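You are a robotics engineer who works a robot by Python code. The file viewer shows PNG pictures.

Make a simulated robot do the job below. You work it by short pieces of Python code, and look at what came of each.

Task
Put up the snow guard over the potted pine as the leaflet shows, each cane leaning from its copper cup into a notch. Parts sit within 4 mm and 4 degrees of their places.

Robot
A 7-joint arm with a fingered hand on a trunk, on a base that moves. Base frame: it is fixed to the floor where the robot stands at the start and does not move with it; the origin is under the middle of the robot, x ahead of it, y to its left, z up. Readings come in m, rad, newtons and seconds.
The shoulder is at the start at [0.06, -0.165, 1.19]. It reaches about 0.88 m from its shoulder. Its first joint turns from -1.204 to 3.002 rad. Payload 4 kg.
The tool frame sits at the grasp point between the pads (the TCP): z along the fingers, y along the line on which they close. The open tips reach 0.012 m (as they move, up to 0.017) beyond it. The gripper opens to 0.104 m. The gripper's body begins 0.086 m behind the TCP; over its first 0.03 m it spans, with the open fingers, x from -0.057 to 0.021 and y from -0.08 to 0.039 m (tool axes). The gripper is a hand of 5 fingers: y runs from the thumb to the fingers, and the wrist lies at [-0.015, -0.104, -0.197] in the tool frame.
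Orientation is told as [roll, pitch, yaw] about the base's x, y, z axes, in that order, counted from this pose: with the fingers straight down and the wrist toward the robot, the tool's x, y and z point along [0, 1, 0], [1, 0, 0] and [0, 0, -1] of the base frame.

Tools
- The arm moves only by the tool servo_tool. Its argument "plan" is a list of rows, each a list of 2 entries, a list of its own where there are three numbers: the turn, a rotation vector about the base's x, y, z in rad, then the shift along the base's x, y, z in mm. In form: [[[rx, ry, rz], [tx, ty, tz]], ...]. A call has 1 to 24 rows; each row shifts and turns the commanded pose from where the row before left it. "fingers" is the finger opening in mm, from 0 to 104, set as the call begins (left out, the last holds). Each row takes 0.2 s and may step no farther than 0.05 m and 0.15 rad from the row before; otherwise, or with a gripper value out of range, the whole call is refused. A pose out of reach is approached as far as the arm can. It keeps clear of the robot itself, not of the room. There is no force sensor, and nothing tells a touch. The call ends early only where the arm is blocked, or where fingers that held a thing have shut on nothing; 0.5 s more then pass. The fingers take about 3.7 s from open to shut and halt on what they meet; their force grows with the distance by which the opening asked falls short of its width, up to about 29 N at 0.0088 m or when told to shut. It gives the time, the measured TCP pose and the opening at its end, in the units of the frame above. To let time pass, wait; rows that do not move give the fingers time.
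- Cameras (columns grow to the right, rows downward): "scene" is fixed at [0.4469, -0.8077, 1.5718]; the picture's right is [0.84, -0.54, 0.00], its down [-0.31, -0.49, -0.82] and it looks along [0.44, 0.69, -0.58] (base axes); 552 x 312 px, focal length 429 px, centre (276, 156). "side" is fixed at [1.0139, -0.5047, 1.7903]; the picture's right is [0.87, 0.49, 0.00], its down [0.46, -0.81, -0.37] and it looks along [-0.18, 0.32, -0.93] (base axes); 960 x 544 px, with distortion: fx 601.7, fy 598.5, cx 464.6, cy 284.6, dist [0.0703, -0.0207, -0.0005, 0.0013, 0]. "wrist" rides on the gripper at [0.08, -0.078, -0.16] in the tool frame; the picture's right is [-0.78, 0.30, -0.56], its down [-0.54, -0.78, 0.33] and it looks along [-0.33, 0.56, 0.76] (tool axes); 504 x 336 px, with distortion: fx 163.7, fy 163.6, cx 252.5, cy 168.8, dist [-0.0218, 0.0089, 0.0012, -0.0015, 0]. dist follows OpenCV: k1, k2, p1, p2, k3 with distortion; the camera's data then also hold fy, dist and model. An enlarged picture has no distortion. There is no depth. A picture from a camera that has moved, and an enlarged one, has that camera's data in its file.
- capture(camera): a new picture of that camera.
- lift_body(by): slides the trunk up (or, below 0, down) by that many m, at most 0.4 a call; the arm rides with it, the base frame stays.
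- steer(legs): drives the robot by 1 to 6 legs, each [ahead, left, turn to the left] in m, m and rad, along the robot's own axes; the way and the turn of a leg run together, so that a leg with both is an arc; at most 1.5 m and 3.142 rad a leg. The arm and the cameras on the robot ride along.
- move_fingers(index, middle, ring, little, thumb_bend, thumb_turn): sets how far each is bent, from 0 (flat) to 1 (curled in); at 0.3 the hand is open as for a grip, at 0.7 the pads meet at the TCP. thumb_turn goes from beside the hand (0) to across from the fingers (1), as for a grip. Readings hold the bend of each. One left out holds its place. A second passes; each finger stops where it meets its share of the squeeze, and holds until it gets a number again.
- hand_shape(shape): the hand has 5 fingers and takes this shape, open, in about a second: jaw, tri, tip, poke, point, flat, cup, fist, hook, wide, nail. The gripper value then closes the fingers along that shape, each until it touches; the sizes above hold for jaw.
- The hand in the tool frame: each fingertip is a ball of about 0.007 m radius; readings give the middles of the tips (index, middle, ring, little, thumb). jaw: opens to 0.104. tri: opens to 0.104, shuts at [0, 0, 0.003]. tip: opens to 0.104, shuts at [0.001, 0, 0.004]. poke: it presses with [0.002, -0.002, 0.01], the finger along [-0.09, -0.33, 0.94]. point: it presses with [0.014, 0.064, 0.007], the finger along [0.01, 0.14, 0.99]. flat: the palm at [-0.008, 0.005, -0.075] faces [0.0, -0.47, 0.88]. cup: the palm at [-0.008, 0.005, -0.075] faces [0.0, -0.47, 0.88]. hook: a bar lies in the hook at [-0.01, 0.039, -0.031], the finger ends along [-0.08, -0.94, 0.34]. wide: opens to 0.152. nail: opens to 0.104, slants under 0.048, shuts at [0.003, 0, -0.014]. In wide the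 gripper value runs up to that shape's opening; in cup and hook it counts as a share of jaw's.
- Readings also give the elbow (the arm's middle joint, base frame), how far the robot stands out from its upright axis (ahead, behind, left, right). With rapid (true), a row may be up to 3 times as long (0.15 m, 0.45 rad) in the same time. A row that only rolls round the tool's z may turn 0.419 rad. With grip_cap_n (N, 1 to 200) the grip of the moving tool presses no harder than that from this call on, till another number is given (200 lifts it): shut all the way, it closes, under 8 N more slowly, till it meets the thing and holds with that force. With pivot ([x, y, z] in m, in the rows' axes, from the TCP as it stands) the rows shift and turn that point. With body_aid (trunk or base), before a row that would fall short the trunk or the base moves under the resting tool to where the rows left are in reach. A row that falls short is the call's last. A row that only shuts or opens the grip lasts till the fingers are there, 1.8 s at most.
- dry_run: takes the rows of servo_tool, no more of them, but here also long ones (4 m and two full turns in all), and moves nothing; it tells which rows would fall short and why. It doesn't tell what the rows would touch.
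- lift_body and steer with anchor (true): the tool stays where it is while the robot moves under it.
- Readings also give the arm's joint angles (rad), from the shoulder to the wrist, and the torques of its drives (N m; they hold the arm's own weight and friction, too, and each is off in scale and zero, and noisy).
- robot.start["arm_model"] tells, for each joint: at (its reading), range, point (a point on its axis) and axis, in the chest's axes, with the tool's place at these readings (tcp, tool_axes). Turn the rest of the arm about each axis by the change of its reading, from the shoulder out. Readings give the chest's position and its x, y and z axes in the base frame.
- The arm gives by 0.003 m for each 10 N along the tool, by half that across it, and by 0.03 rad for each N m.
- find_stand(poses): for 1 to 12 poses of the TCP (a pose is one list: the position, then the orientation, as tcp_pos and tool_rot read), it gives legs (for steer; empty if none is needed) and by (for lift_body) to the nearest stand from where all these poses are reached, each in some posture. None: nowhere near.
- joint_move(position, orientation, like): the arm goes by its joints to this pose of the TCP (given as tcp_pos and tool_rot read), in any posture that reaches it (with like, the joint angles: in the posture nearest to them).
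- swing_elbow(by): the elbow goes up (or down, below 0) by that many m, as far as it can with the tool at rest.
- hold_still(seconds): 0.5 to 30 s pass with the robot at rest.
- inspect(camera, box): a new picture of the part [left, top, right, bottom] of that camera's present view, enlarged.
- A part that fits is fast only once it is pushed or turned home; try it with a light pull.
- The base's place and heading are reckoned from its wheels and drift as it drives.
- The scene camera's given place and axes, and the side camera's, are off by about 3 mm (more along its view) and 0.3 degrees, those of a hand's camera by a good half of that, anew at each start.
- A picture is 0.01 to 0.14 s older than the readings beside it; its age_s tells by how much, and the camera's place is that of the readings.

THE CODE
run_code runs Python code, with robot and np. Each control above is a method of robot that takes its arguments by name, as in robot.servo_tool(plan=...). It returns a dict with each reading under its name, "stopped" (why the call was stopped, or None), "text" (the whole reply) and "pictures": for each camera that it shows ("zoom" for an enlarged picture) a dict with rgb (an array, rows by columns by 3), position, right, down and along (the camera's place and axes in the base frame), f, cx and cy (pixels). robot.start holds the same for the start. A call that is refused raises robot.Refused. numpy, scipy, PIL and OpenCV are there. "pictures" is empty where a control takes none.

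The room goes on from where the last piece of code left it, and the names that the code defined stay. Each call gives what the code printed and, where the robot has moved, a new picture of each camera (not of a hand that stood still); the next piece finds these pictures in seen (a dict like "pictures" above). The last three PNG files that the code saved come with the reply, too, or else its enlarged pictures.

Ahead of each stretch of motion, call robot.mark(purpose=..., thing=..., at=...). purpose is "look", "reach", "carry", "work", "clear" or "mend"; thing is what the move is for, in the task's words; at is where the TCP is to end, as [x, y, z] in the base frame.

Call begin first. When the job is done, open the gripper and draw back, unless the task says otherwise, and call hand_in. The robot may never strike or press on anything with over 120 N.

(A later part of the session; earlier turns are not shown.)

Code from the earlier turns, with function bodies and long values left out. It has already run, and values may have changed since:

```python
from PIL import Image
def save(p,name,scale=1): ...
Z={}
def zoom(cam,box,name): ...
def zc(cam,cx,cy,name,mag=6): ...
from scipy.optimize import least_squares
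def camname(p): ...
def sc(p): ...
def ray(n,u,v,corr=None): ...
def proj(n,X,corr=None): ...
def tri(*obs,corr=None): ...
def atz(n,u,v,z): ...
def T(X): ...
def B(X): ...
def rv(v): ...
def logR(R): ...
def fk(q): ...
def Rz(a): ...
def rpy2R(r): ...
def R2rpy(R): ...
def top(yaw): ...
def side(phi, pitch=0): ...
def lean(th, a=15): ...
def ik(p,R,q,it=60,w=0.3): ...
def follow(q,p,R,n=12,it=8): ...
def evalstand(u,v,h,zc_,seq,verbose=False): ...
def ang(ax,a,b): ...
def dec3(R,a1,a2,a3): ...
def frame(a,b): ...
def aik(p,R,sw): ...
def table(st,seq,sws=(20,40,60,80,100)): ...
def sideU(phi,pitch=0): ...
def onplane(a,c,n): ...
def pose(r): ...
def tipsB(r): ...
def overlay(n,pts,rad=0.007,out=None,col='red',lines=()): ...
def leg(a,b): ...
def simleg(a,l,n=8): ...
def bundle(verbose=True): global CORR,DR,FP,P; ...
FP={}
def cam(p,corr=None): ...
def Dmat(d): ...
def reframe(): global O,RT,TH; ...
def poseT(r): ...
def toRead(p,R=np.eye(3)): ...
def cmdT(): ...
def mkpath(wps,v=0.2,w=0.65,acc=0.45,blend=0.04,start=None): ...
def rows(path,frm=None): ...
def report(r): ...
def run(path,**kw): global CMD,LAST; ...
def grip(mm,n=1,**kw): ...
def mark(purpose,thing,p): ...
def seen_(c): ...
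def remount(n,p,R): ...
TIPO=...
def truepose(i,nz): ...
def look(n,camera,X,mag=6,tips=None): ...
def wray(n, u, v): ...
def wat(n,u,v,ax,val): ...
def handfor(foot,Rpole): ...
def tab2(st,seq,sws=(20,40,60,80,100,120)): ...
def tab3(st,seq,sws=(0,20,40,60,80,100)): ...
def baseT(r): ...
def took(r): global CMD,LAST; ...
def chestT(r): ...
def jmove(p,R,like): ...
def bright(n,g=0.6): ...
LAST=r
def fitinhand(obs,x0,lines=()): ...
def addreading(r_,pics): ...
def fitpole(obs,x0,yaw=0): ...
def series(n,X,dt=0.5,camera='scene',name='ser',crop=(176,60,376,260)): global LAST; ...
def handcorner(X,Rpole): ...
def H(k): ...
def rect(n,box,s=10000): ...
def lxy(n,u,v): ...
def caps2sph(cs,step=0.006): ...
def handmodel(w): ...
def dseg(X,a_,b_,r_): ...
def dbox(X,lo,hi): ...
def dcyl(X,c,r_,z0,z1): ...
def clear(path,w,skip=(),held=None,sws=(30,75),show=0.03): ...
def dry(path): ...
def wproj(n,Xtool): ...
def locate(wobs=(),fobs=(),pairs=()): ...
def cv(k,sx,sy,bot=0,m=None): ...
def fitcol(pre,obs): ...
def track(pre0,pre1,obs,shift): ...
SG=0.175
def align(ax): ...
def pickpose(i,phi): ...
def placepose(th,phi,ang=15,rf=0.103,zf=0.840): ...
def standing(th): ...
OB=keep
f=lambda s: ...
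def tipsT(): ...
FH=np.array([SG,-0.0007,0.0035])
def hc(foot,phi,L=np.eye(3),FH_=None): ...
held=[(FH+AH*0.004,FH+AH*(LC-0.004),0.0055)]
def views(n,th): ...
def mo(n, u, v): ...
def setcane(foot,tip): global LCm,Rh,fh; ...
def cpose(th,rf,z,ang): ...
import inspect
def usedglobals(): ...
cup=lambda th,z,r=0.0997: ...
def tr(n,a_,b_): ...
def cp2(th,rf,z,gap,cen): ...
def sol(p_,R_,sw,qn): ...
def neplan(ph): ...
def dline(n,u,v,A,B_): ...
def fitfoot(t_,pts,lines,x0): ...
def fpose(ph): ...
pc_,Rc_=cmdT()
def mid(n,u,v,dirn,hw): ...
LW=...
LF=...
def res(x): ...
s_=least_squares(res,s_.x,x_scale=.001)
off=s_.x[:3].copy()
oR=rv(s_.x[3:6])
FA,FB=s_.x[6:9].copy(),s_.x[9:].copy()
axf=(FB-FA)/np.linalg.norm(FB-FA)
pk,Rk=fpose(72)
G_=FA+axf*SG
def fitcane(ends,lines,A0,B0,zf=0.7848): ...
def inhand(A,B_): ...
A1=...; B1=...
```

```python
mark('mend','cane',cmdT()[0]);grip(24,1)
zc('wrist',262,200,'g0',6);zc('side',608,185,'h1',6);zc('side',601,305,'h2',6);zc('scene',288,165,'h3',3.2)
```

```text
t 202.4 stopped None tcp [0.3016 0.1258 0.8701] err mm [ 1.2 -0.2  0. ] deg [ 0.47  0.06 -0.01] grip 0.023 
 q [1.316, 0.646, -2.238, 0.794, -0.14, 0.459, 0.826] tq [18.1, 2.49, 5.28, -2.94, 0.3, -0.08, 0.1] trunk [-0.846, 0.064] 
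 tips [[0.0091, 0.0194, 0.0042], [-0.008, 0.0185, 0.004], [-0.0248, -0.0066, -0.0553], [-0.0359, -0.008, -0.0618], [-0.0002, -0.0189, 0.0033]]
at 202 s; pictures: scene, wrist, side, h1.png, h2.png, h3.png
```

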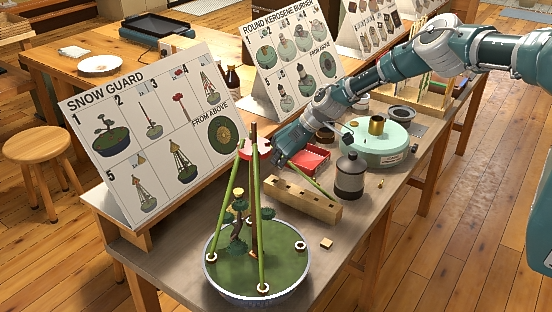

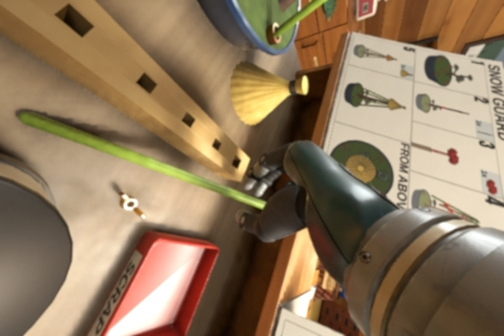

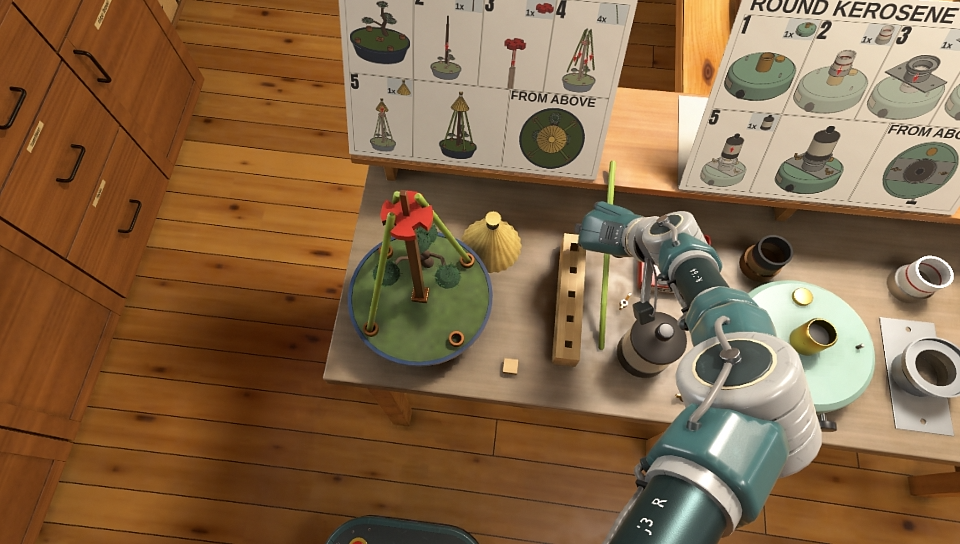

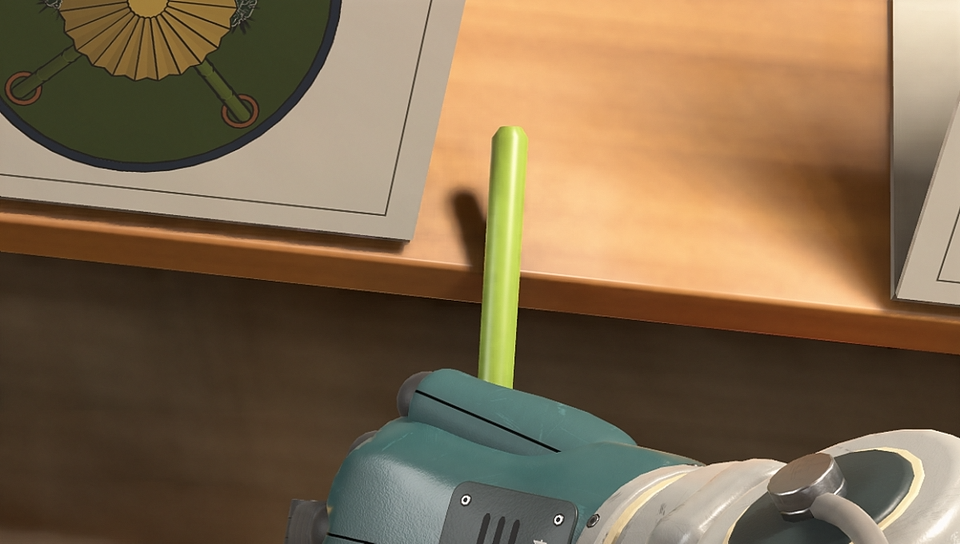

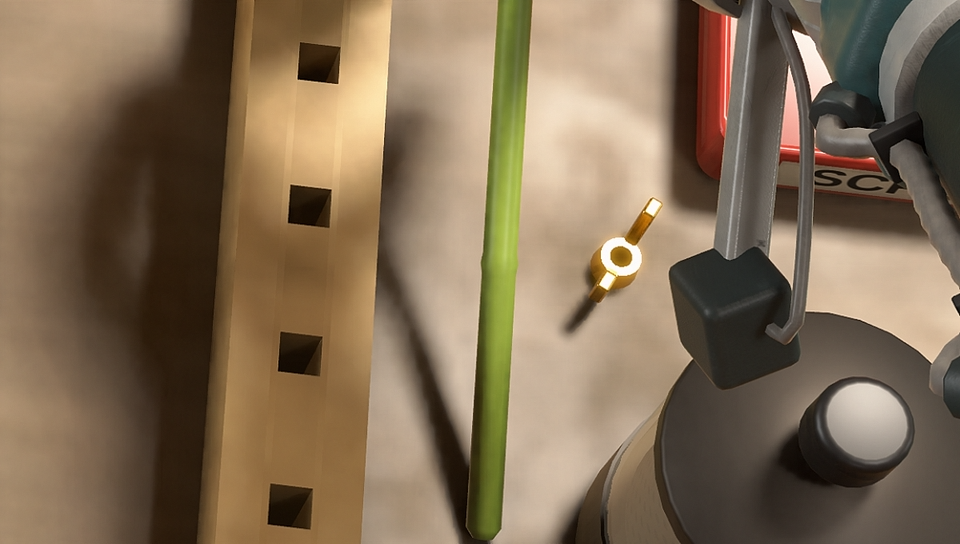

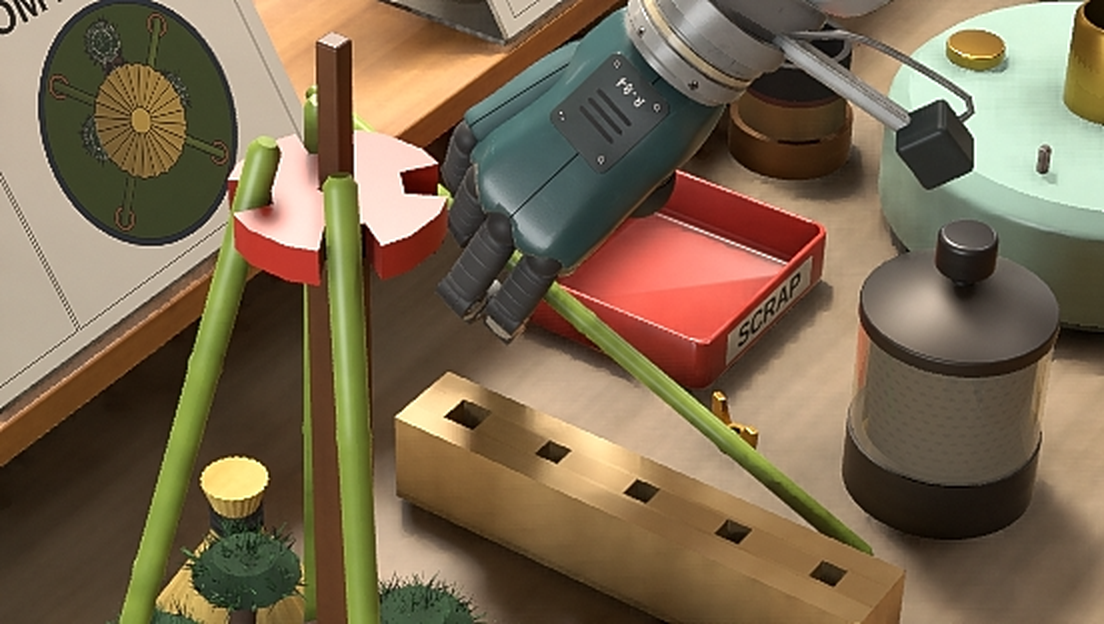

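```python
A1,B1=fitcane([(0,('h2',483.5,535)),(1,('h1',510,128))],[mid('h1',501,280,(-.05,1),18),mid('h2',510,80,(-.05,1),17),mid('h3',640,366,(1,.82),11),mid('h3',790,494,(1,.82),11)],FA,FB)
inhand(A1,B1)
pc_,Rc_=cmdT();ax1=(B1-A1)/0.32
look('k1','side',A1+ax1*0.19,6);look('k4','scene',pc_+Rc_@np.mean([FP[k] for k in ('s1','s2','s3','s4')],0),6);look('k2','scene',A1+ax1*0.1,6);look('k3','wrist',A1+ax1*0.17,4);look('k5','wrist',A1+ax1*0.06,4)
def screw(n,uv,r=9):
    s=sc(Z[n]);im=np.asarray(save(Z[n],'_t.jpg',s)).astype(float).mean(2);uv=np.array(uv,float)
    for _ in range(3):
        u,v=np.round(uv).astype(int);w=im[v-r:v+r+1,u-r:u+r+1];w=np.clip(np.abs(w-np.median(w))-15,0,35);yy,xx=np.mgrid[-r:r+1,-r:r+1];uv=np.array([u+(w*xx).sum()/w.sum(),v+(w*yy).sum()/w.sum()])
    return uv
scr={n:{k:screw(n,proj(n,B(pc_+off+oR@Rc_@FP[k])),10) for k in ('s1','s2','s3','s4')} for n in ('k1','k4')}
for n in scr:
    for k in scr[n]: print(n,k,(scr[n][k]-proj(n,B(pc_+off+oR@Rc_@FP[k]))).round(1),end=' ')
def automid(n,A,B_,s):
    c,C_=cmdT();C_=oR@C_;ax=(B_-A)/np.linalg.norm(B_-A);X=A+ax*s;w=np.asarray(Z[n]['rgb']).shape[1]==504
    pr=(lambda X:wproj(n,(X-c-off)@C_)) if w else (lambda X:proj(n,B(X)))
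    uv=pr(X);d=pr(X+ax*0.003)-uv;d/=np.linalg.norm(d);e1=np.cross(ax,[0.3,0.2,1]);e1/=np.linalg.norm(e1);e2=np.cross(ax,e1)
    hw=max(abs(np.cross(np.r_[d,0],np.r_[pr(X+0.005*(e1*np.cos(t)+e2*np.sin(t)))-uv,0])[2]) for t in np.arange(0,3.14,.1))
    return mid(n,uv[0],uv[1],d,hw)
print()
LF=[automid('h1',A1,B1,0.305),automid('h1',A1,B1,0.255),automid('h2',A1,B1,0.14),automid('h2',A1,B1,0.05),automid('k2',A1,B1,0.135),automid('k2',A1,B1,0.105),automid('k2',A1,B1,0.045)]
LW=[automid('k3',A1,B1,s) for s in (0.125,0.14,0.18,0.195)]+[automid('k5',A1,B1,s) for s in (0.03,0.06,0.1)]
```

```text
h1 [501. 280.] 36.25 | h2 [510.  80.] 34.25 | h3 [639.6 366.5] 22.25 | h3 [790.4 493.6] 21.25 | [ 0.3157 -0.0393  0.7842  0.2913  0.2422  0.9341] [-0.5 -0.3 -0.2  1.   0.  -0.9 -0.1  0.3 -0.4  0.1]
cane at tool x=0: [ 0.      0.0002 -0.0016] axis [-0.9847  0.1732 -0.019 ] from foot 0.189
k1 s1 [-2.3 -1.3] k1 s2 [-1.8 -1.2] k1 s3 [-2.3 -1.8] k1 s4 [-2.1 -1.6] k4 s1 [-3.6  1.8] k4 s2 [-3.2  1.6] k4 s3 [-4.3  1.4] k4 s4 [-3.6  0.8] 
h1 [507.  180.2] 35.75 | h1 [496.  361.1] 35.5 | h2 [511.6  52.8] 34.25 | h2 [492.9 365.7] 34.5 | k2 [436.6 215. ] 41.0 | k2 [535.8 298. ] 40.5 | k2 [735.1 465.9] 40.75 | k3 [194.6 224.9] 74.0 | k3 [302.5 264.8] 71.25 | k3 [553.9 363.3] 56.75 | k3 [639.5 389.8] 65.5 | k5 [151.4 212. ] 100.5 | k5 [498.1 341.7] 88.5 | k5 [873.7 485.2] 70.75 |
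at 202 s; pictures: k2.png, k3.png, k5.png
```

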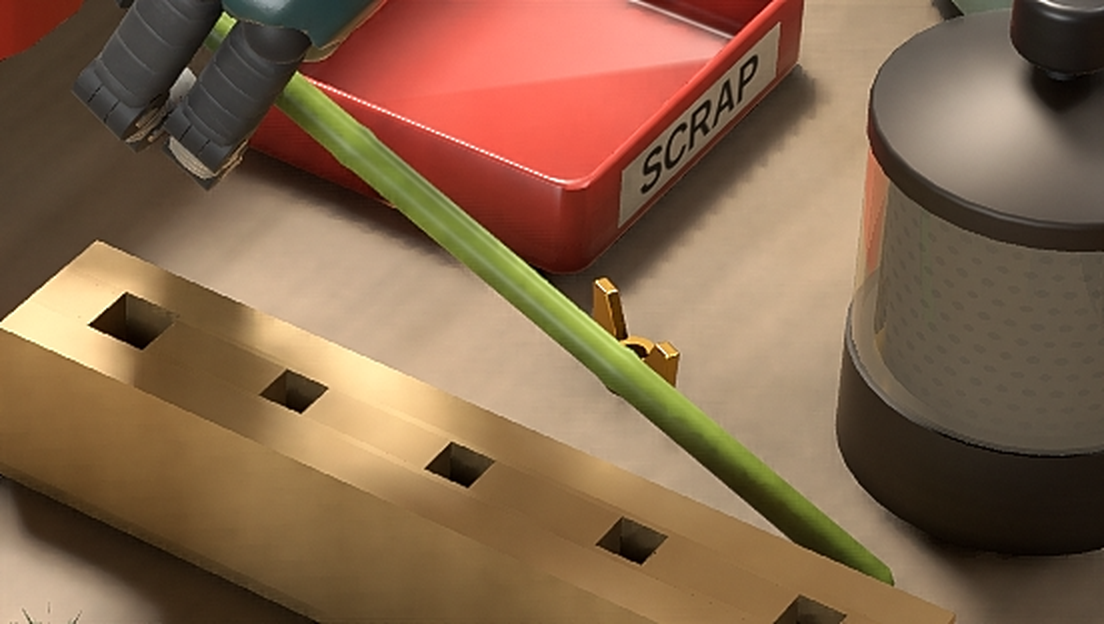

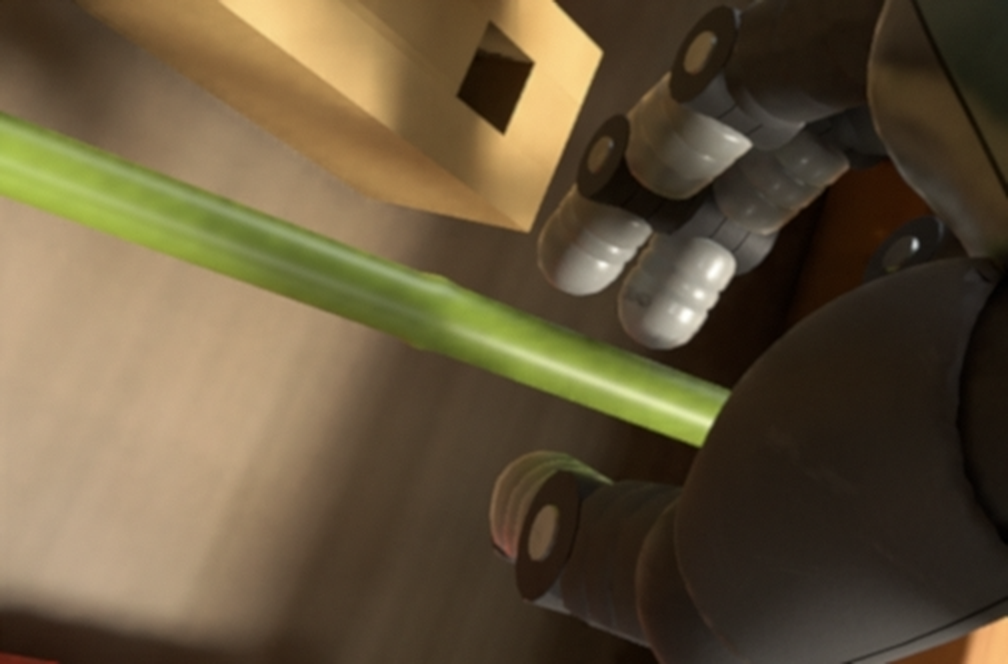

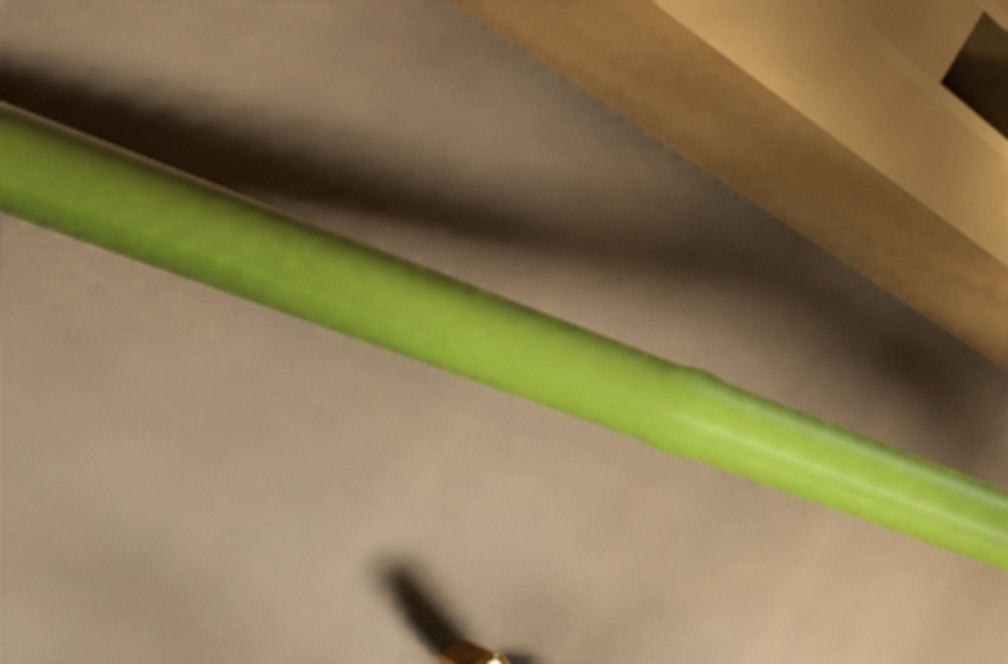

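```python
def joint(A,B_,ends,LF,LW,WO,scr,zf=0.7845):
    global off,oR
    c,C_=cmdT()
    def res(x):
        p=c+x[:3];R=rv(x[3:6])@C_;A,B_=x[6:9],x[9:]
        o_=[(np.linalg.norm(A-B_)-0.32)/0.0003]+([(A[2]-zf)/0.002] if zf else [])
        for w_,(n,u,v) in ends: o_.extend((proj(n,B((A,B_)[w_]))-[u,v])/2)
        for n,u,v in LF: o_.append(dline(n,u,v,A,B_))
        for n,u,v in LW:
            a2,b2=wproj(n,(A-p)@R),wproj(n,((A+B_)/2-p)@R);d2=(b2-a2)/np.linalg.norm(b2-a2);o_.append(((u-a2[0])*d2[1]-(v-a2[1])*d2[0])/1.5)
        for X,(n,u,v) in WO: o_.extend((wproj(n,(np.array(X)-p)@R)-[u,v])/3)
        for n in scr:
            for k,uv in scr[n].items(): o_.extend((proj(n,B(p+R@FP[k]))-uv)/2)
        return np.r_[o_,x[:3]/0.004,x[3:6]/0.005]
    s=least_squares(res,np.r_[np.zeros(6),A,B_],x_scale=.001,loss='soft_l1');print(s.x,s.fun.round(1))
    off=s.x[:3].copy();oR=rv(s.x[3:6]);inhand(s.x[6:9],s.x[9:]);return s.x[6:9].copy(),s.x[9:].copy()
del LW[2]
ends=[(0,('h2',483.5,535)),(1,('h1',510,128))]
A1,B1=joint(A1,B1,ends,LF,LW,[([0.2342,0.1547,0.8263],('k3',603,52)),([0.274,0.1547,0.8263],('k3',530,231))],scr)
tp=np.array([[0.0087,0.019,0.0039],[-0.0084,0.019,0.0041],[0,-0.02,0.003]])
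print(wproj('k3',tp),wproj('k3',np.array(LAST['fingertips'])[[0,1,4]]))
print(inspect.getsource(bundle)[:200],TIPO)
```

```text
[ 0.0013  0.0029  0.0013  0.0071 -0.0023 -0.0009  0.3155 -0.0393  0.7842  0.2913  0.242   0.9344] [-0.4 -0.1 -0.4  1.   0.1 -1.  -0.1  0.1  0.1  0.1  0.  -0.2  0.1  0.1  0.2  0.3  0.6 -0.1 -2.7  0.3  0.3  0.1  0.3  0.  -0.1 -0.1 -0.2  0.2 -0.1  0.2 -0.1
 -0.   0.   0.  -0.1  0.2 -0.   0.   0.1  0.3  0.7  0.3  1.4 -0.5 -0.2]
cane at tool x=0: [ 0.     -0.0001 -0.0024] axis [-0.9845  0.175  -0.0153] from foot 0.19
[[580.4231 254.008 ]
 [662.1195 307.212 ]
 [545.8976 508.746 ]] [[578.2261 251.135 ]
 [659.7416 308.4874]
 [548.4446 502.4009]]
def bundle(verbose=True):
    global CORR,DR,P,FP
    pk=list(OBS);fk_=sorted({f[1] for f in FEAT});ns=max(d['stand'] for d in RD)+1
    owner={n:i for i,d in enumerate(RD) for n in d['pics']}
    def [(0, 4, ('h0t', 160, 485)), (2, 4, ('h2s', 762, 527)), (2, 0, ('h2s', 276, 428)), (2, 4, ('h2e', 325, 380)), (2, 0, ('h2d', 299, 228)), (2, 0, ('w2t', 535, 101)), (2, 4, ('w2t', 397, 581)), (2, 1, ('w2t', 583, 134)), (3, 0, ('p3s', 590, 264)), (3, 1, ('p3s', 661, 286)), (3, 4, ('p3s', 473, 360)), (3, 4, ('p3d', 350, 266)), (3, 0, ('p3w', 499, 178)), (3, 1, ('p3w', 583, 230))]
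at 202 s; pictures: none, as the robot has not moved
```

```python
ax1=(B1-A1)/np.linalg.norm(B1-A1);pc_,Rc_=cmdT();Rt_=oR@Rc_
w_=np.cross(-Rt_[:,0],ax1);Rk=rv(w_/np.linalg.norm(w_)*np.arcsin(np.linalg.norm(w_)))@Rt_
GP=np.array([0,-0.0006,0.0036]);pk=A1+ax1*SG-Rk@GP
OB['fallen']=lambda X:dseg(X,A1,B1,0.005)
path=mkpath([(pk-off,oR.T@Rk)],v=0.03,w=0.25);clear([(p_+off,R_) for p_,R_ in path],24,show=0.05)
mark('mend','cane',pk);run(path)
def remeasure(A1,B1,zf=0.7845):
    c,C_=cmdT();ax1=(B1-A1)/0.32;sm=c+C_@np.mean([FP[k] for k in ('s1','s2','s3','s4')],0)
    look('h1','side',A1+ax1*0.28,6);look('h2','side',A1+ax1*0.06,6);look('k5','wrist',A1+ax1*0.06,4);look('k2','scene',A1+ax1*0.1,6)
    look('k1','side',sm,6);look('k4','scene',sm,6);look('k3','wrist',A1+ax1*0.17,4)
    scr={n:{k:screw(n,proj(n,B(c+off+oR@C_@FP[k])),11) for k in ('s1','s2','s3','s4')} for n in ('k1','k4')}
    LF=[automid('h1',A1,B1,0.305),automid('h1',A1,B1,0.26),automid('h2',A1,B1,0.125),automid('h2',A1,B1,0.05),automid('k2',A1,B1,0.135),automid('k2',A1,B1,0.105),automid('k2',A1,B1,0.045)]
    LW=[automid('k3',A1,B1,s) for s in (0.125,0.14,0.15)]+[automid('k5',A1,B1,s) for s in (0.03,0.06,0.1)];print()
    return joint(A1,B1,ends,LF,LW,[],scr,zf)
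A1,B1=remeasure(A1,B1)
```

```text
clear: fallen 6mm(thumb@3), rack 24mm(finger@3), shelf 45mm(curled@0) | rows 4
t 203.8 stopped None tcp [0.3    0.1107 0.8667] err mm [ 0.5  0.7 -1.3] deg [ 0.14 -0.08 -0.29] grip 0.023 
 q [1.342, 0.654, -2.26, 0.836, -0.284, 0.508, 0.822] tq [17.75, 2.17, 5.45, -3.15, 0.39, -0.17, 0.12] trunk [-0.846, 0.064] 
 tips [[0.0091, 0.0194, 0.0042], [-0.008, 0.0185, 0.004], [-0.0248, -0.0066, -0.0553], [-0.0359, -0.008, -0.0618], [-0.0002, -0.0189, 0.0033]]
h1 [489.5 183.2] 35.75 | h1 [479.4 346.2] 35.75 | h2 [497.4  44.6] 34.25 | h2 [481.7 304.6] 34.5 | k2 [436.7 215.1] 41.0 | k2 [535.9 298.2] 40.5 | k2 [735.2 466. ] 40.75 | k3 [236.2 175.3] 68.5 | k3 [322.7 234.7] 52.25 | k3 [383.6 262.8] 65.25 | k5 [245.6 181.4] 86.5 | k5 [499.8 333.5] 77.5 | k5 [793.  506.7] 72.25 | 
[ 0.0012  0.0031  0.0004  0.0007 -0.002  -0.0017  0.3156 -0.0399  0.7839  0.2914  0.2416  0.9344] [  0.5  -0.3  -6.1 -28.5  -8.7   1.2  -0.    0.3   0.1   0.1   0.3   0.    0.1   0.5  -4.    0.7   0.1  -0.4   0.4   0.2  -0.   -0.   -0.3   0.1   0.    0.1
  -0.2   0.2  -0.1  -0.3   0.2   0.4   0.    0.    0.2   0.3   0.8   0.1   0.1  -0.4  -0.3]
cane at tool x=0: [ 0.     -0.001   0.0027] axis [-1.     -0.0012 -0.0071] from foot 0.1754
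at 204 s; pictures: scene, wrist, side, k1.png, k4.png, k3.png
```

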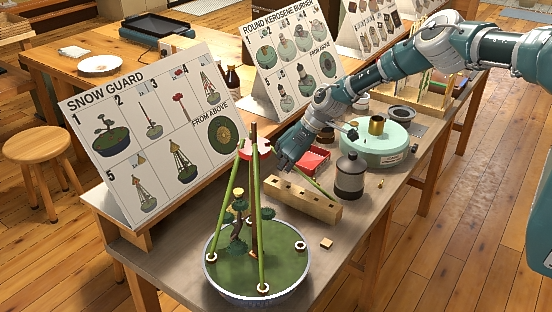

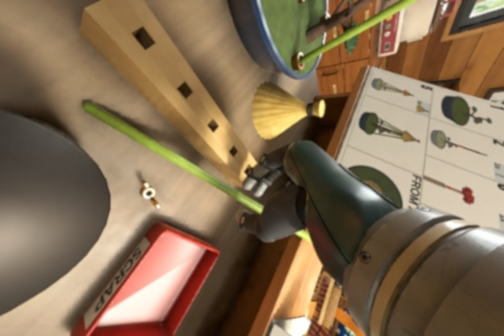

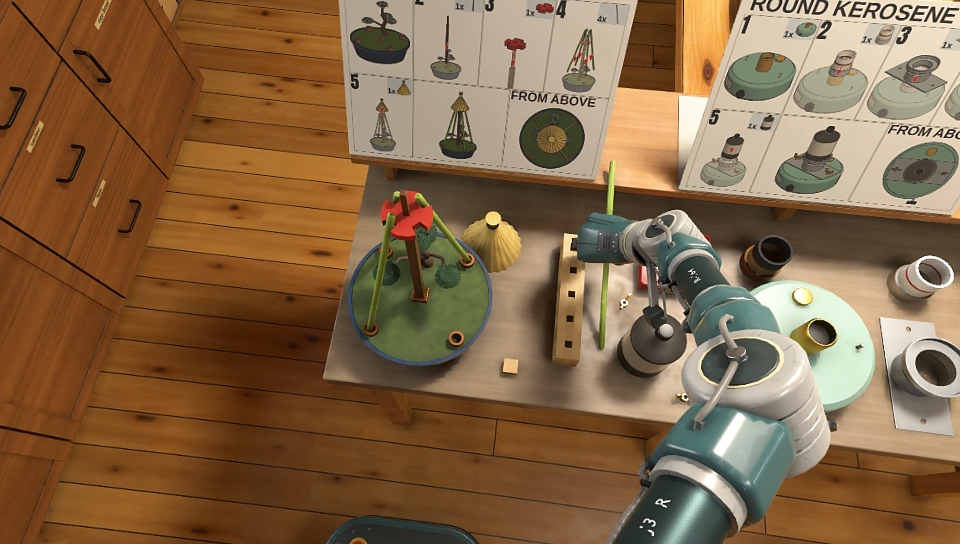

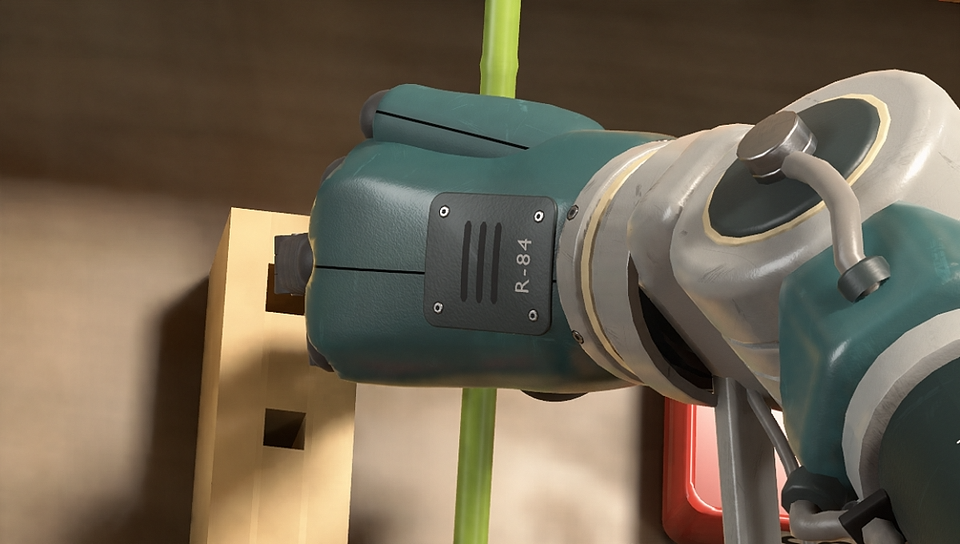

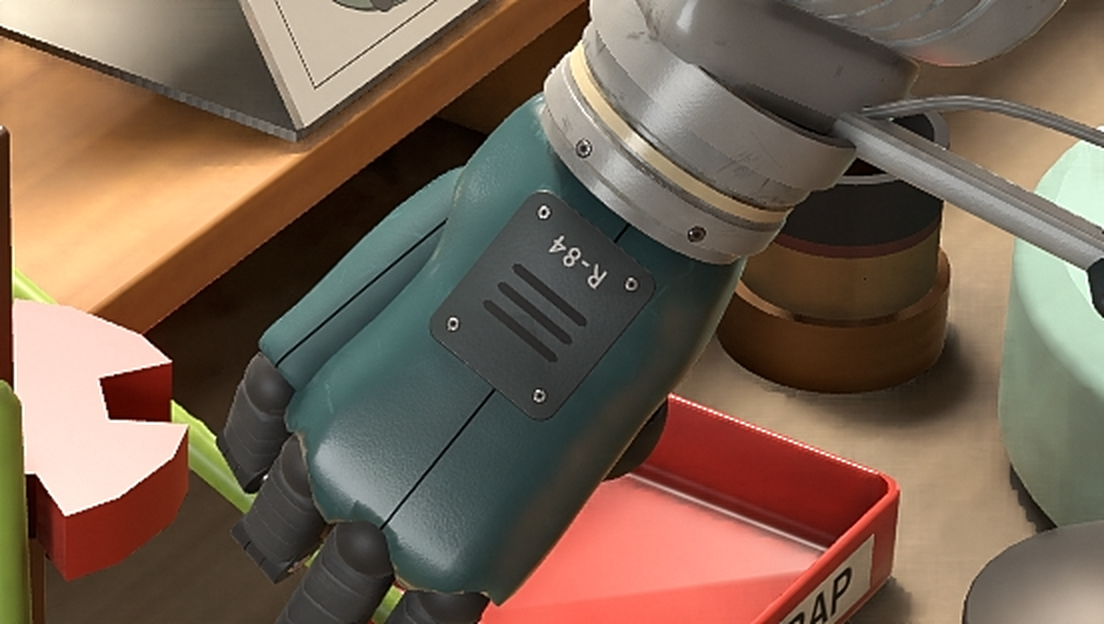

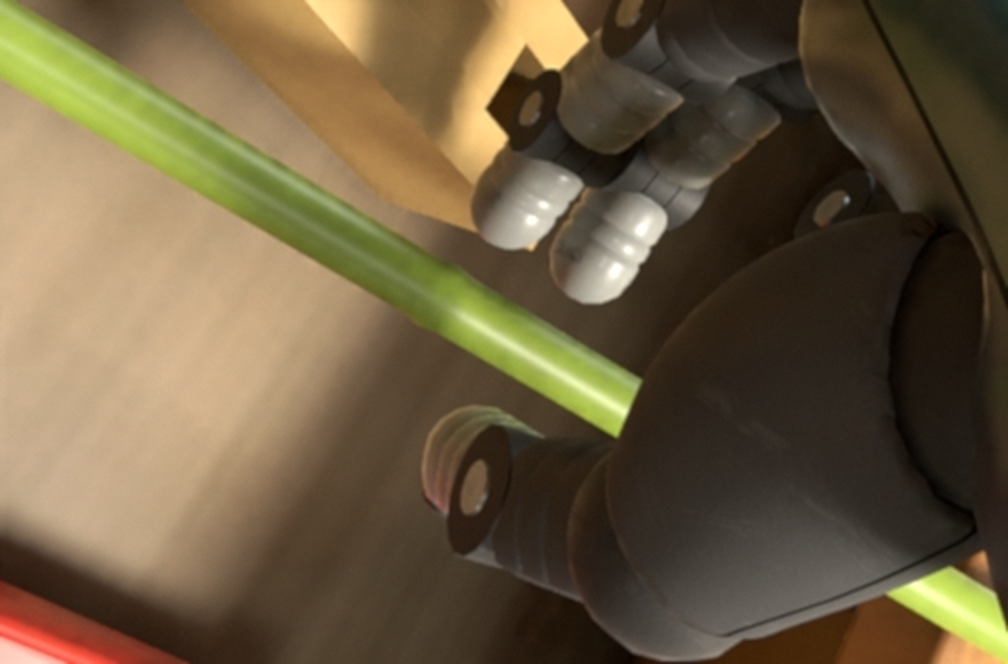

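```python
ends=[(0,('h2',*proj('h2',B(np.array([0.3155,-0.0393,0.7842]))))),(1,('h1',*proj('h1',B(np.array([0.2913,0.242,0.9344])))))]
Z['e1']=Z['h1'];Z['e2']=Z['h2'];ends=[(0,('e2',)+ends[0][1][1:]),(1,('e1',)+ends[1][1][1:])]
pc_,Rc_=cmdT()
run([(pc_-Rc_[:,2]*0.0011,Rc_)])
A1,B1=remeasure(A1,B1)
import os
for n_ in ('h1','h2','k5','k2','k1','k4'): os.remove(n_+'.png')
```

```text
t 205.0 stopped None tcp [0.2989 0.1088 0.8688] err mm [-0.3 -0.7 -0.1] deg [ 0.25 -0.09 -0.32] grip 0.023 
 q [1.349, 0.658, -2.264, 0.85, -0.288, 0.499, 0.827] tq [18.48, 2.16, 5.07, -2.92, 0.25, -0.17, 0.2] trunk [-0.846, 0.064] 
 tips [[0.0091, 0.0194, 0.0042], [-0.008, 0.0185, 0.004], [-0.0248, -0.0066, -0.0553], [-0.0359, -0.008, -0.0618], [-0.0002, -0.0189, 0.0033]]
h1 [488.7 184.2] 35.75 | h1 [478.8 347.2] 35.75 | h2 [497.1  44.7] 34.5 | h2 [481.5 305.2] 34.75 | k2 [436.6 214.6] 41.0 | k2 [535.8 297.7] 40.25 | k2 [735.2 465.5] 41.0 | k3 [238.8 175.5] 68.25 | k3 [329.3 228.6] 66.25 | k3 [386.9 262.8] 65.0 | k5 [241.9 178.6] 86.25 | k5 [495.5 329.4] 77.5 | k5 [786.8 505.1] 63.75 | 
[ 0.0004  0.0025  0.0003  0.0007 -0.0016 -0.0032  0.3155 -0.0394  0.7842  0.2913  0.2419  0.9348] [-0.1 -0.2 -0.   0.2  0.1 -0.2 -0.2 -0.1 -0.  -0.1  0.3 -0.1 -0.1  0.3  0.5  0.4  0.4 -0.3 -2.6  0.2  0.   0.1 -0.2  0.1  0.1  0.2 -0.1 -0.  -0.2 -0.3  0.2
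  0.3  0.1  0.1  0.1  0.1  0.6  0.1  0.1 -0.3 -0.6]
cane at tool x=0: [ 0.     -0.0017  0.0041] axis [-1.      0.0003 -0.0082] from foot 0.1743
at 205 s; pictures: scene, wrist, side, k3.png
```

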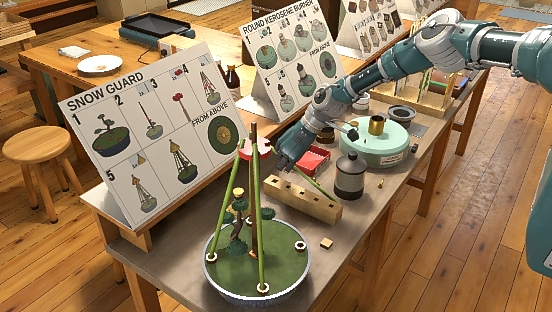

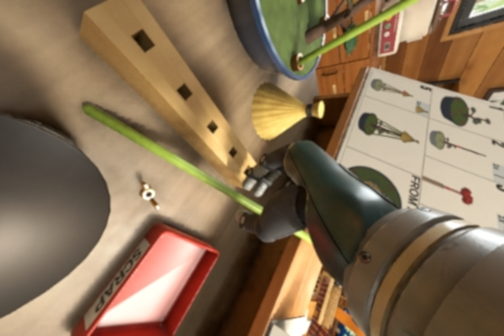

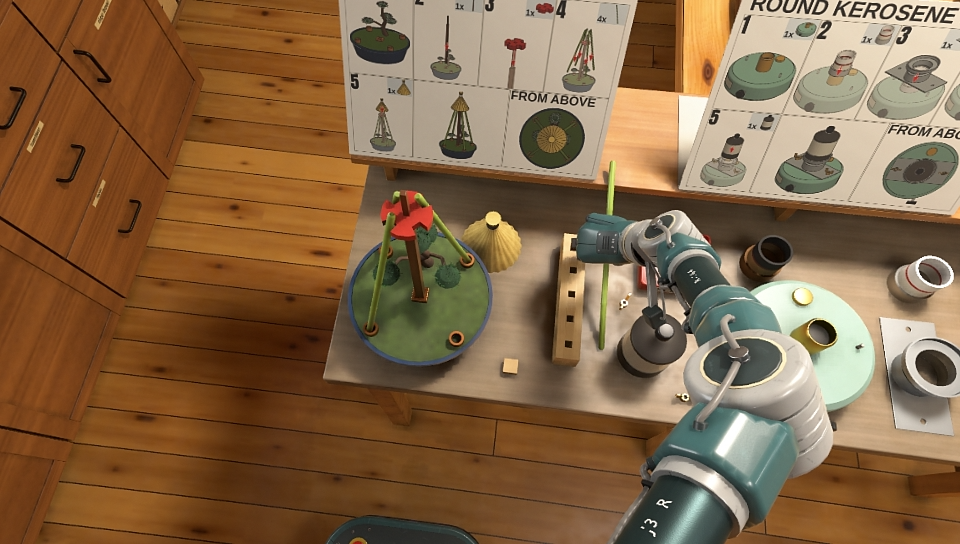

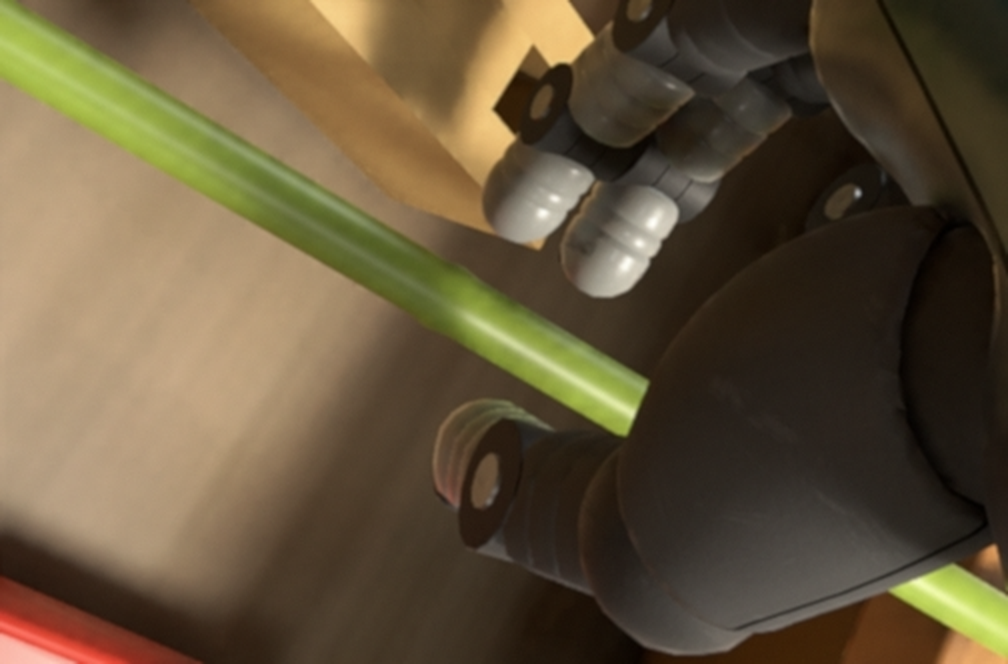

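```python
grip(0,1,grip_cap_n=4)
ends_old=ends;ends=[ends[0]]
A2,B2=remeasure(A1,B1)
for n_ in ('h1','h2','k5','k2','k4'): os.remove(n_+'.png')
```

```text
t 206.5 stopped None tcp [0.2987 0.1087 0.8688] err mm [-0.6 -0.8 -0.1] deg [ 0.25 -0.09 -0.26] grip 0.0055 
 q [1.349, 0.658, -2.264, 0.85, -0.288, 0.499, 0.827] tq [18.11, 2.39, 5.35, -2.96, 0.27, -0.11, 0.12] trunk [-0.846, 0.064] 
 tips [[0.0086, 0.0099, 0.0035], [-0.0089, 0.0099, 0.0043], [-0.0262, -0.0072, -0.0598], [-0.0363, -0.0075, -0.0655], [0.0001, -0.011, 0.0038]]
h1 [483.  183.3] 35.5 | h1 [472.6 346.1] 35.0 | h2 [489.6  44.4] 35.5 | h2 [473.6 304.4] 35.75 | k2 [431.2 220.6] 42.0 | k2 [530.3 303.8] 41.0 | k2 [729.3 472.1] 41.0 | k3 [248.2 166.7] 63.5 | k3 [338.2 220.1] 61.75 | k3 [396.9 251.8] 65.75 | k5 [255.5 165.2] 84.75 | k5 [508.4 315.1] 80.0 | k5 [797.9 491.8] 66.5 | 
[-0.      0.0026  0.0004  0.0013 -0.0015 -0.0006  0.3132 -0.0394  0.7839  0.2896  0.242   0.9344] [ 0.  -0.3 -4.  -0.1 -0.2  0.1  0.2  0.2  0.1 -0.2  0.2 -0.5 -0.2  1.7 -0.1  0.9 -0.9  0.2 -0.1 -0.1 -0.2  0.1 -0.   0.  -0.2  0.3 -0.3 -0.4  0.2  0.5  0.1
  0.1  0.4 -0.   0.6  0.1  0.3 -0.3 -0.1]
cane at tool x=0: [ 0.     -0.0001  0.004 ] axis [-1.     -0.0032 -0.006 ] from foot 0.1744
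at 207 s; pictures: scene, wrist, side, k1.png, k3.png
```

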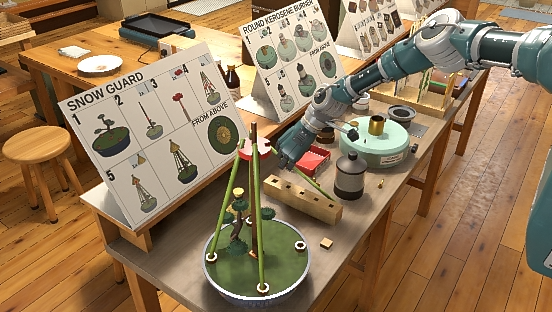

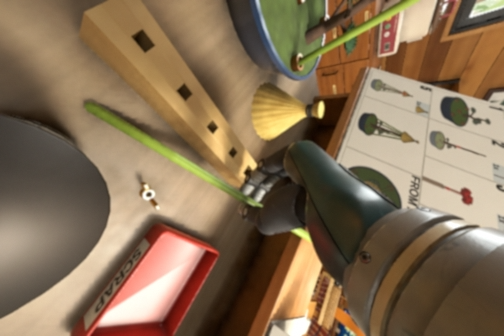

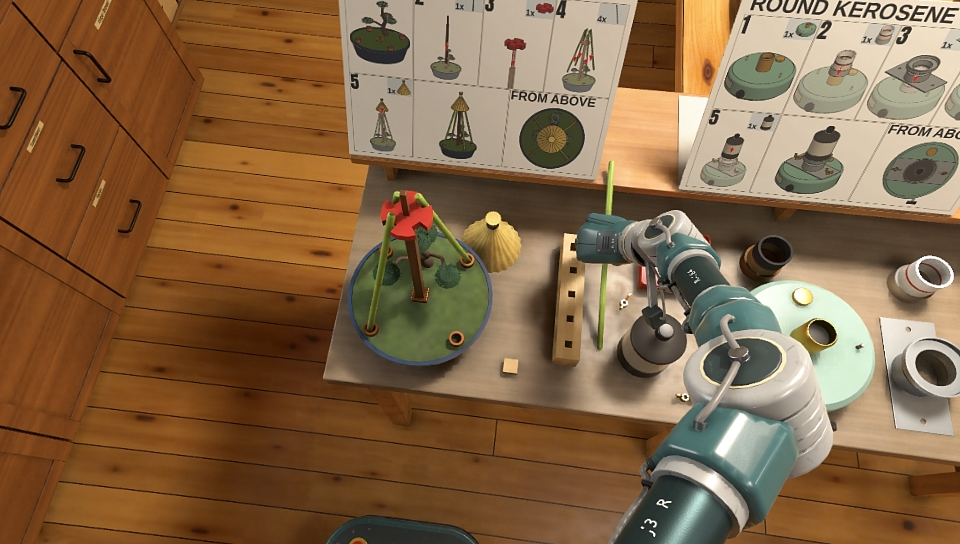

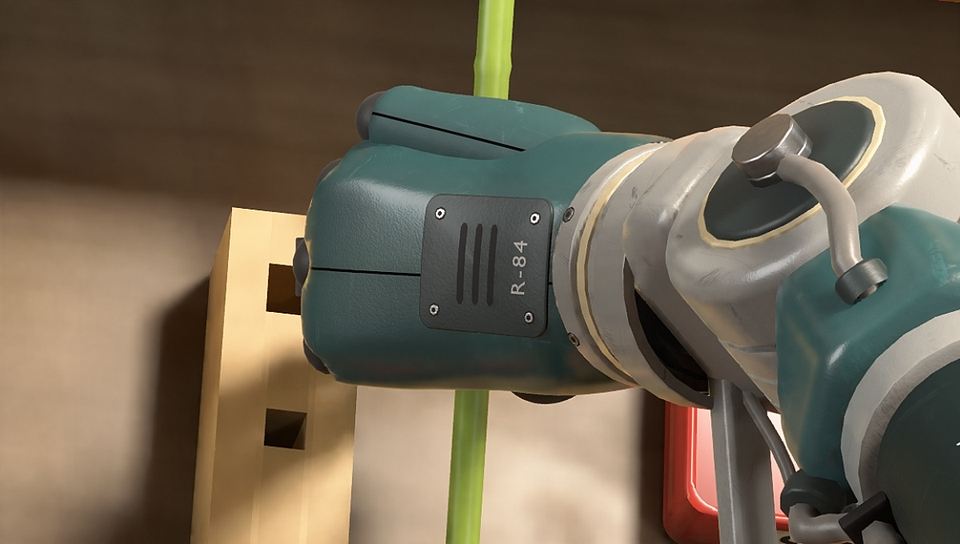

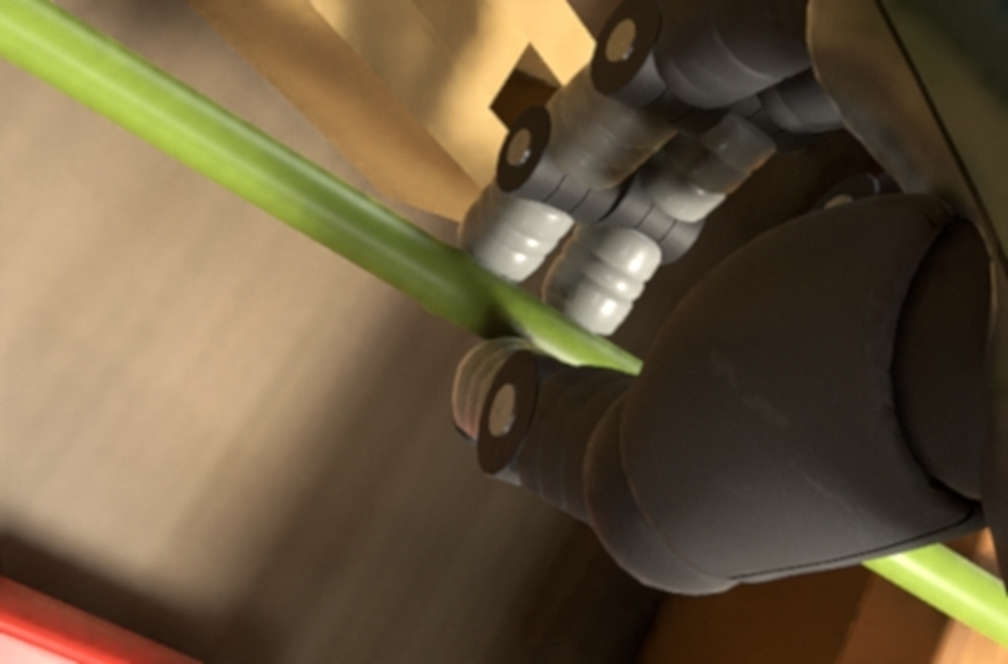

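```python
del OB['fallen']
pc_,Rc_=cmdT();off=np.array([0.0004,0.0028,0.0010])
wp=[(pc_+[0,-0.012,0.06],Rc_,0.07),hc([0.215,-0.02,0.885],80),hc(cup(315,0.888,0.108),84,lean(315,7)),hc(cup(315,0.863),84,lean(315,8))+(0.05,)]
path=mkpath(wp,v=0.15,w=0.6,acc=0.3,blend=0.025)
clear(path[1:],8,held=held,show=0.05)
for p_,R_ in path: print((p_+off+R_@FH).round(3),end=' ')
ok=dry(path)
cc_,Rch=chestT(LAST);qn=np.array(LAST['joint angles'])
sw0=min(range(0,170,2),key=lambda sw:np.abs(sol(pc_,Rc_,sw,qn)-qn).sum());print(sw0)
q_=qn
for j,(p_,R_) in enumerate(path[::2]):
    q_=sol(p_,R_,sw0-2*j,q_);print('  ',q_.round(2))
```

```text
clear: pot 7mm(held@22), rack 11mm(held@7), leaflet 13mm(held@0), chimney 13mm(held@0), shelf 13mm(held@0), table 19mm(held@0), collar 25mm(held@22), tree 43mm(held@22), pole 47mm(held@22) | rows 23
[ 0.314 -0.042  0.792] [ 0.314 -0.044  0.805] [ 0.314 -0.047  0.818] [ 0.314 -0.05   0.83 ] [ 0.312 -0.052  0.839] [ 0.308 -0.054  0.843] [ 0.299 -0.056  0.841] [ 0.289 -0.055  0.84 ] [ 0.278 -0.053  0.841] [ 0.268 -0.049  0.843] [ 0.257 -0.045  0.848] [ 0.246 -0.039  0.854] [ 0.235 -0.032  0.863] [ 0.224 -0.025  0.875] [ 0.207 -0.024  0.884] [ 0.183 -0.033  0.885] [ 0.158 -0.043  0.886] [ 0.132 -0.054  0.886] [ 0.107 -0.064  0.887] [ 0.086 -0.073  0.888] [ 0.077 -0.075  0.883] [ 0.074 -0.074  0.877] [ 0.072 -0.072  0.868] [ 0.07  -0.07   0.863] every row is in reach
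132
   [ 1.36  0.67 -2.26  0.85 -0.29  0.52  0.83]
   [ 1.44  0.73 -2.27  0.97 -0.4   0.5   0.93]
   [ 1.51  0.79 -2.28  1.1  -0.5   0.45  1.01]
   [ 1.59  0.92 -2.32  1.38 -0.48  0.21  0.91]
   [ 1.62  1.06 -2.36  1.64 -1.28 -0.13  1.55]
   [ 1.56  1.17 -2.33  1.82 -1.16 -0.4   1.22]
   [ 1.37  1.24 -2.2   1.93 -1.3  -0.64  1.12]
   [ 1.16  1.25 -2.05  1.99 -1.41 -0.83  1.02]
   [ 1.22  1.15 -2.14  2.09 -1.24 -0.89  0.81]
   [ 1.29  1.   -2.24  2.18 -1.05 -1.    0.62]
   [ 1.3   0.9  -2.26  2.19 -0.94 -1.07  0.54]
   [ 1.24  0.87 -2.21  2.15 -0.94 -1.05  0.53]
at 207 s; pictures: scene, wrist, side
```

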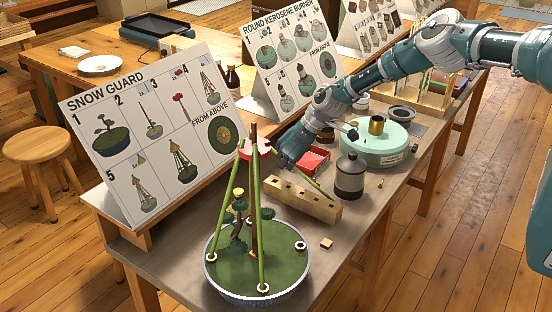

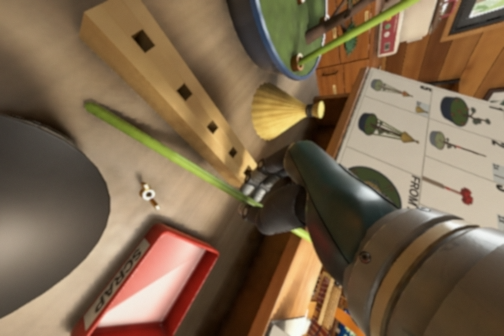

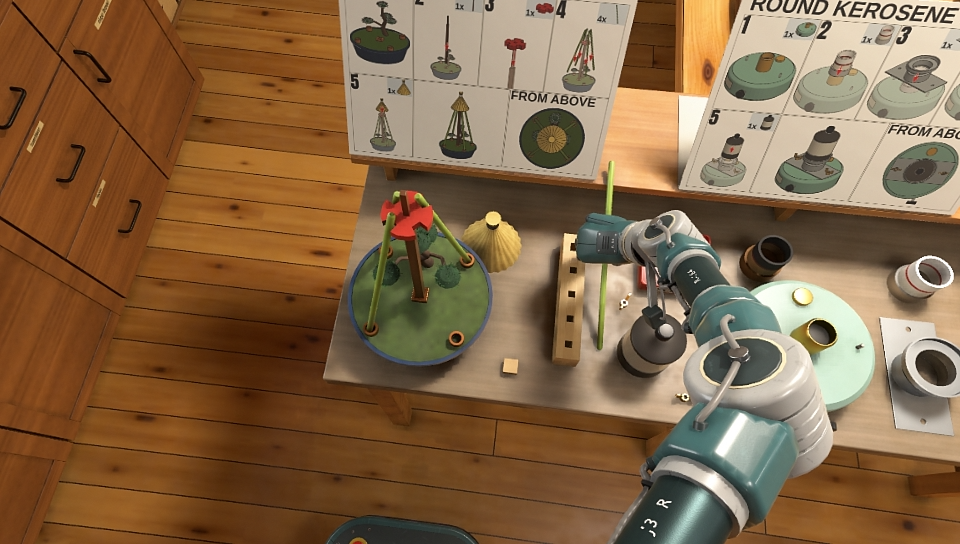

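```python
wp=[(pc_+[0,-0.012,0.095],Rc_,0.09),hc([0.215,-0.02,0.897],80),hc(cup(315,0.89,0.108),84,lean(315,7)),hc(cup(315,0.863),84,lean(315,8))+(0.05,)]
path=mkpath(wp,v=0.15,w=0.62,acc=0.3,blend=0.025)
m_=clear(path[2:],8,held=held,show=0.05)
if dry(path):
    mark('carry','cane',path[-1][0]);run(path);views('q1',315)
```

```text
clear: pot 7mm(held@22), chimney 13mm(held@0), leaflet 15mm(held@0), collar 25mm(held@22), shelf 31mm(held@0), rack 34mm(held@0), table 38mm(held@0), tree 43mm(held@22), pole 47mm(held@22) | rows 23
every row is in reach
t 213.0 stopped None tcp [ 0.0505 -0.0588  1.0346] err mm [-1.3  0.7 -0.9] deg [-0.25  0.16  0.08] grip 0.0024 
 q [1.031, 0.92, -1.962, 2.124, -0.958, -0.93, 0.431] tq [10.98, 3.11, 7.21, 3.67, -0.7, -0.36, 0.17] trunk [-0.846, 0.064] 
 tips [[0.0086, 0.0099, 0.0035], [-0.0089, 0.0099, 0.0043], [-0.0246, -0.0054, -0.0618], [-0.0363, -0.006, -0.068], [0.0006, -0.0109, 0.0038]]
at 213 s; pictures: scene, wrist, side, q1w.png, q1.png
```

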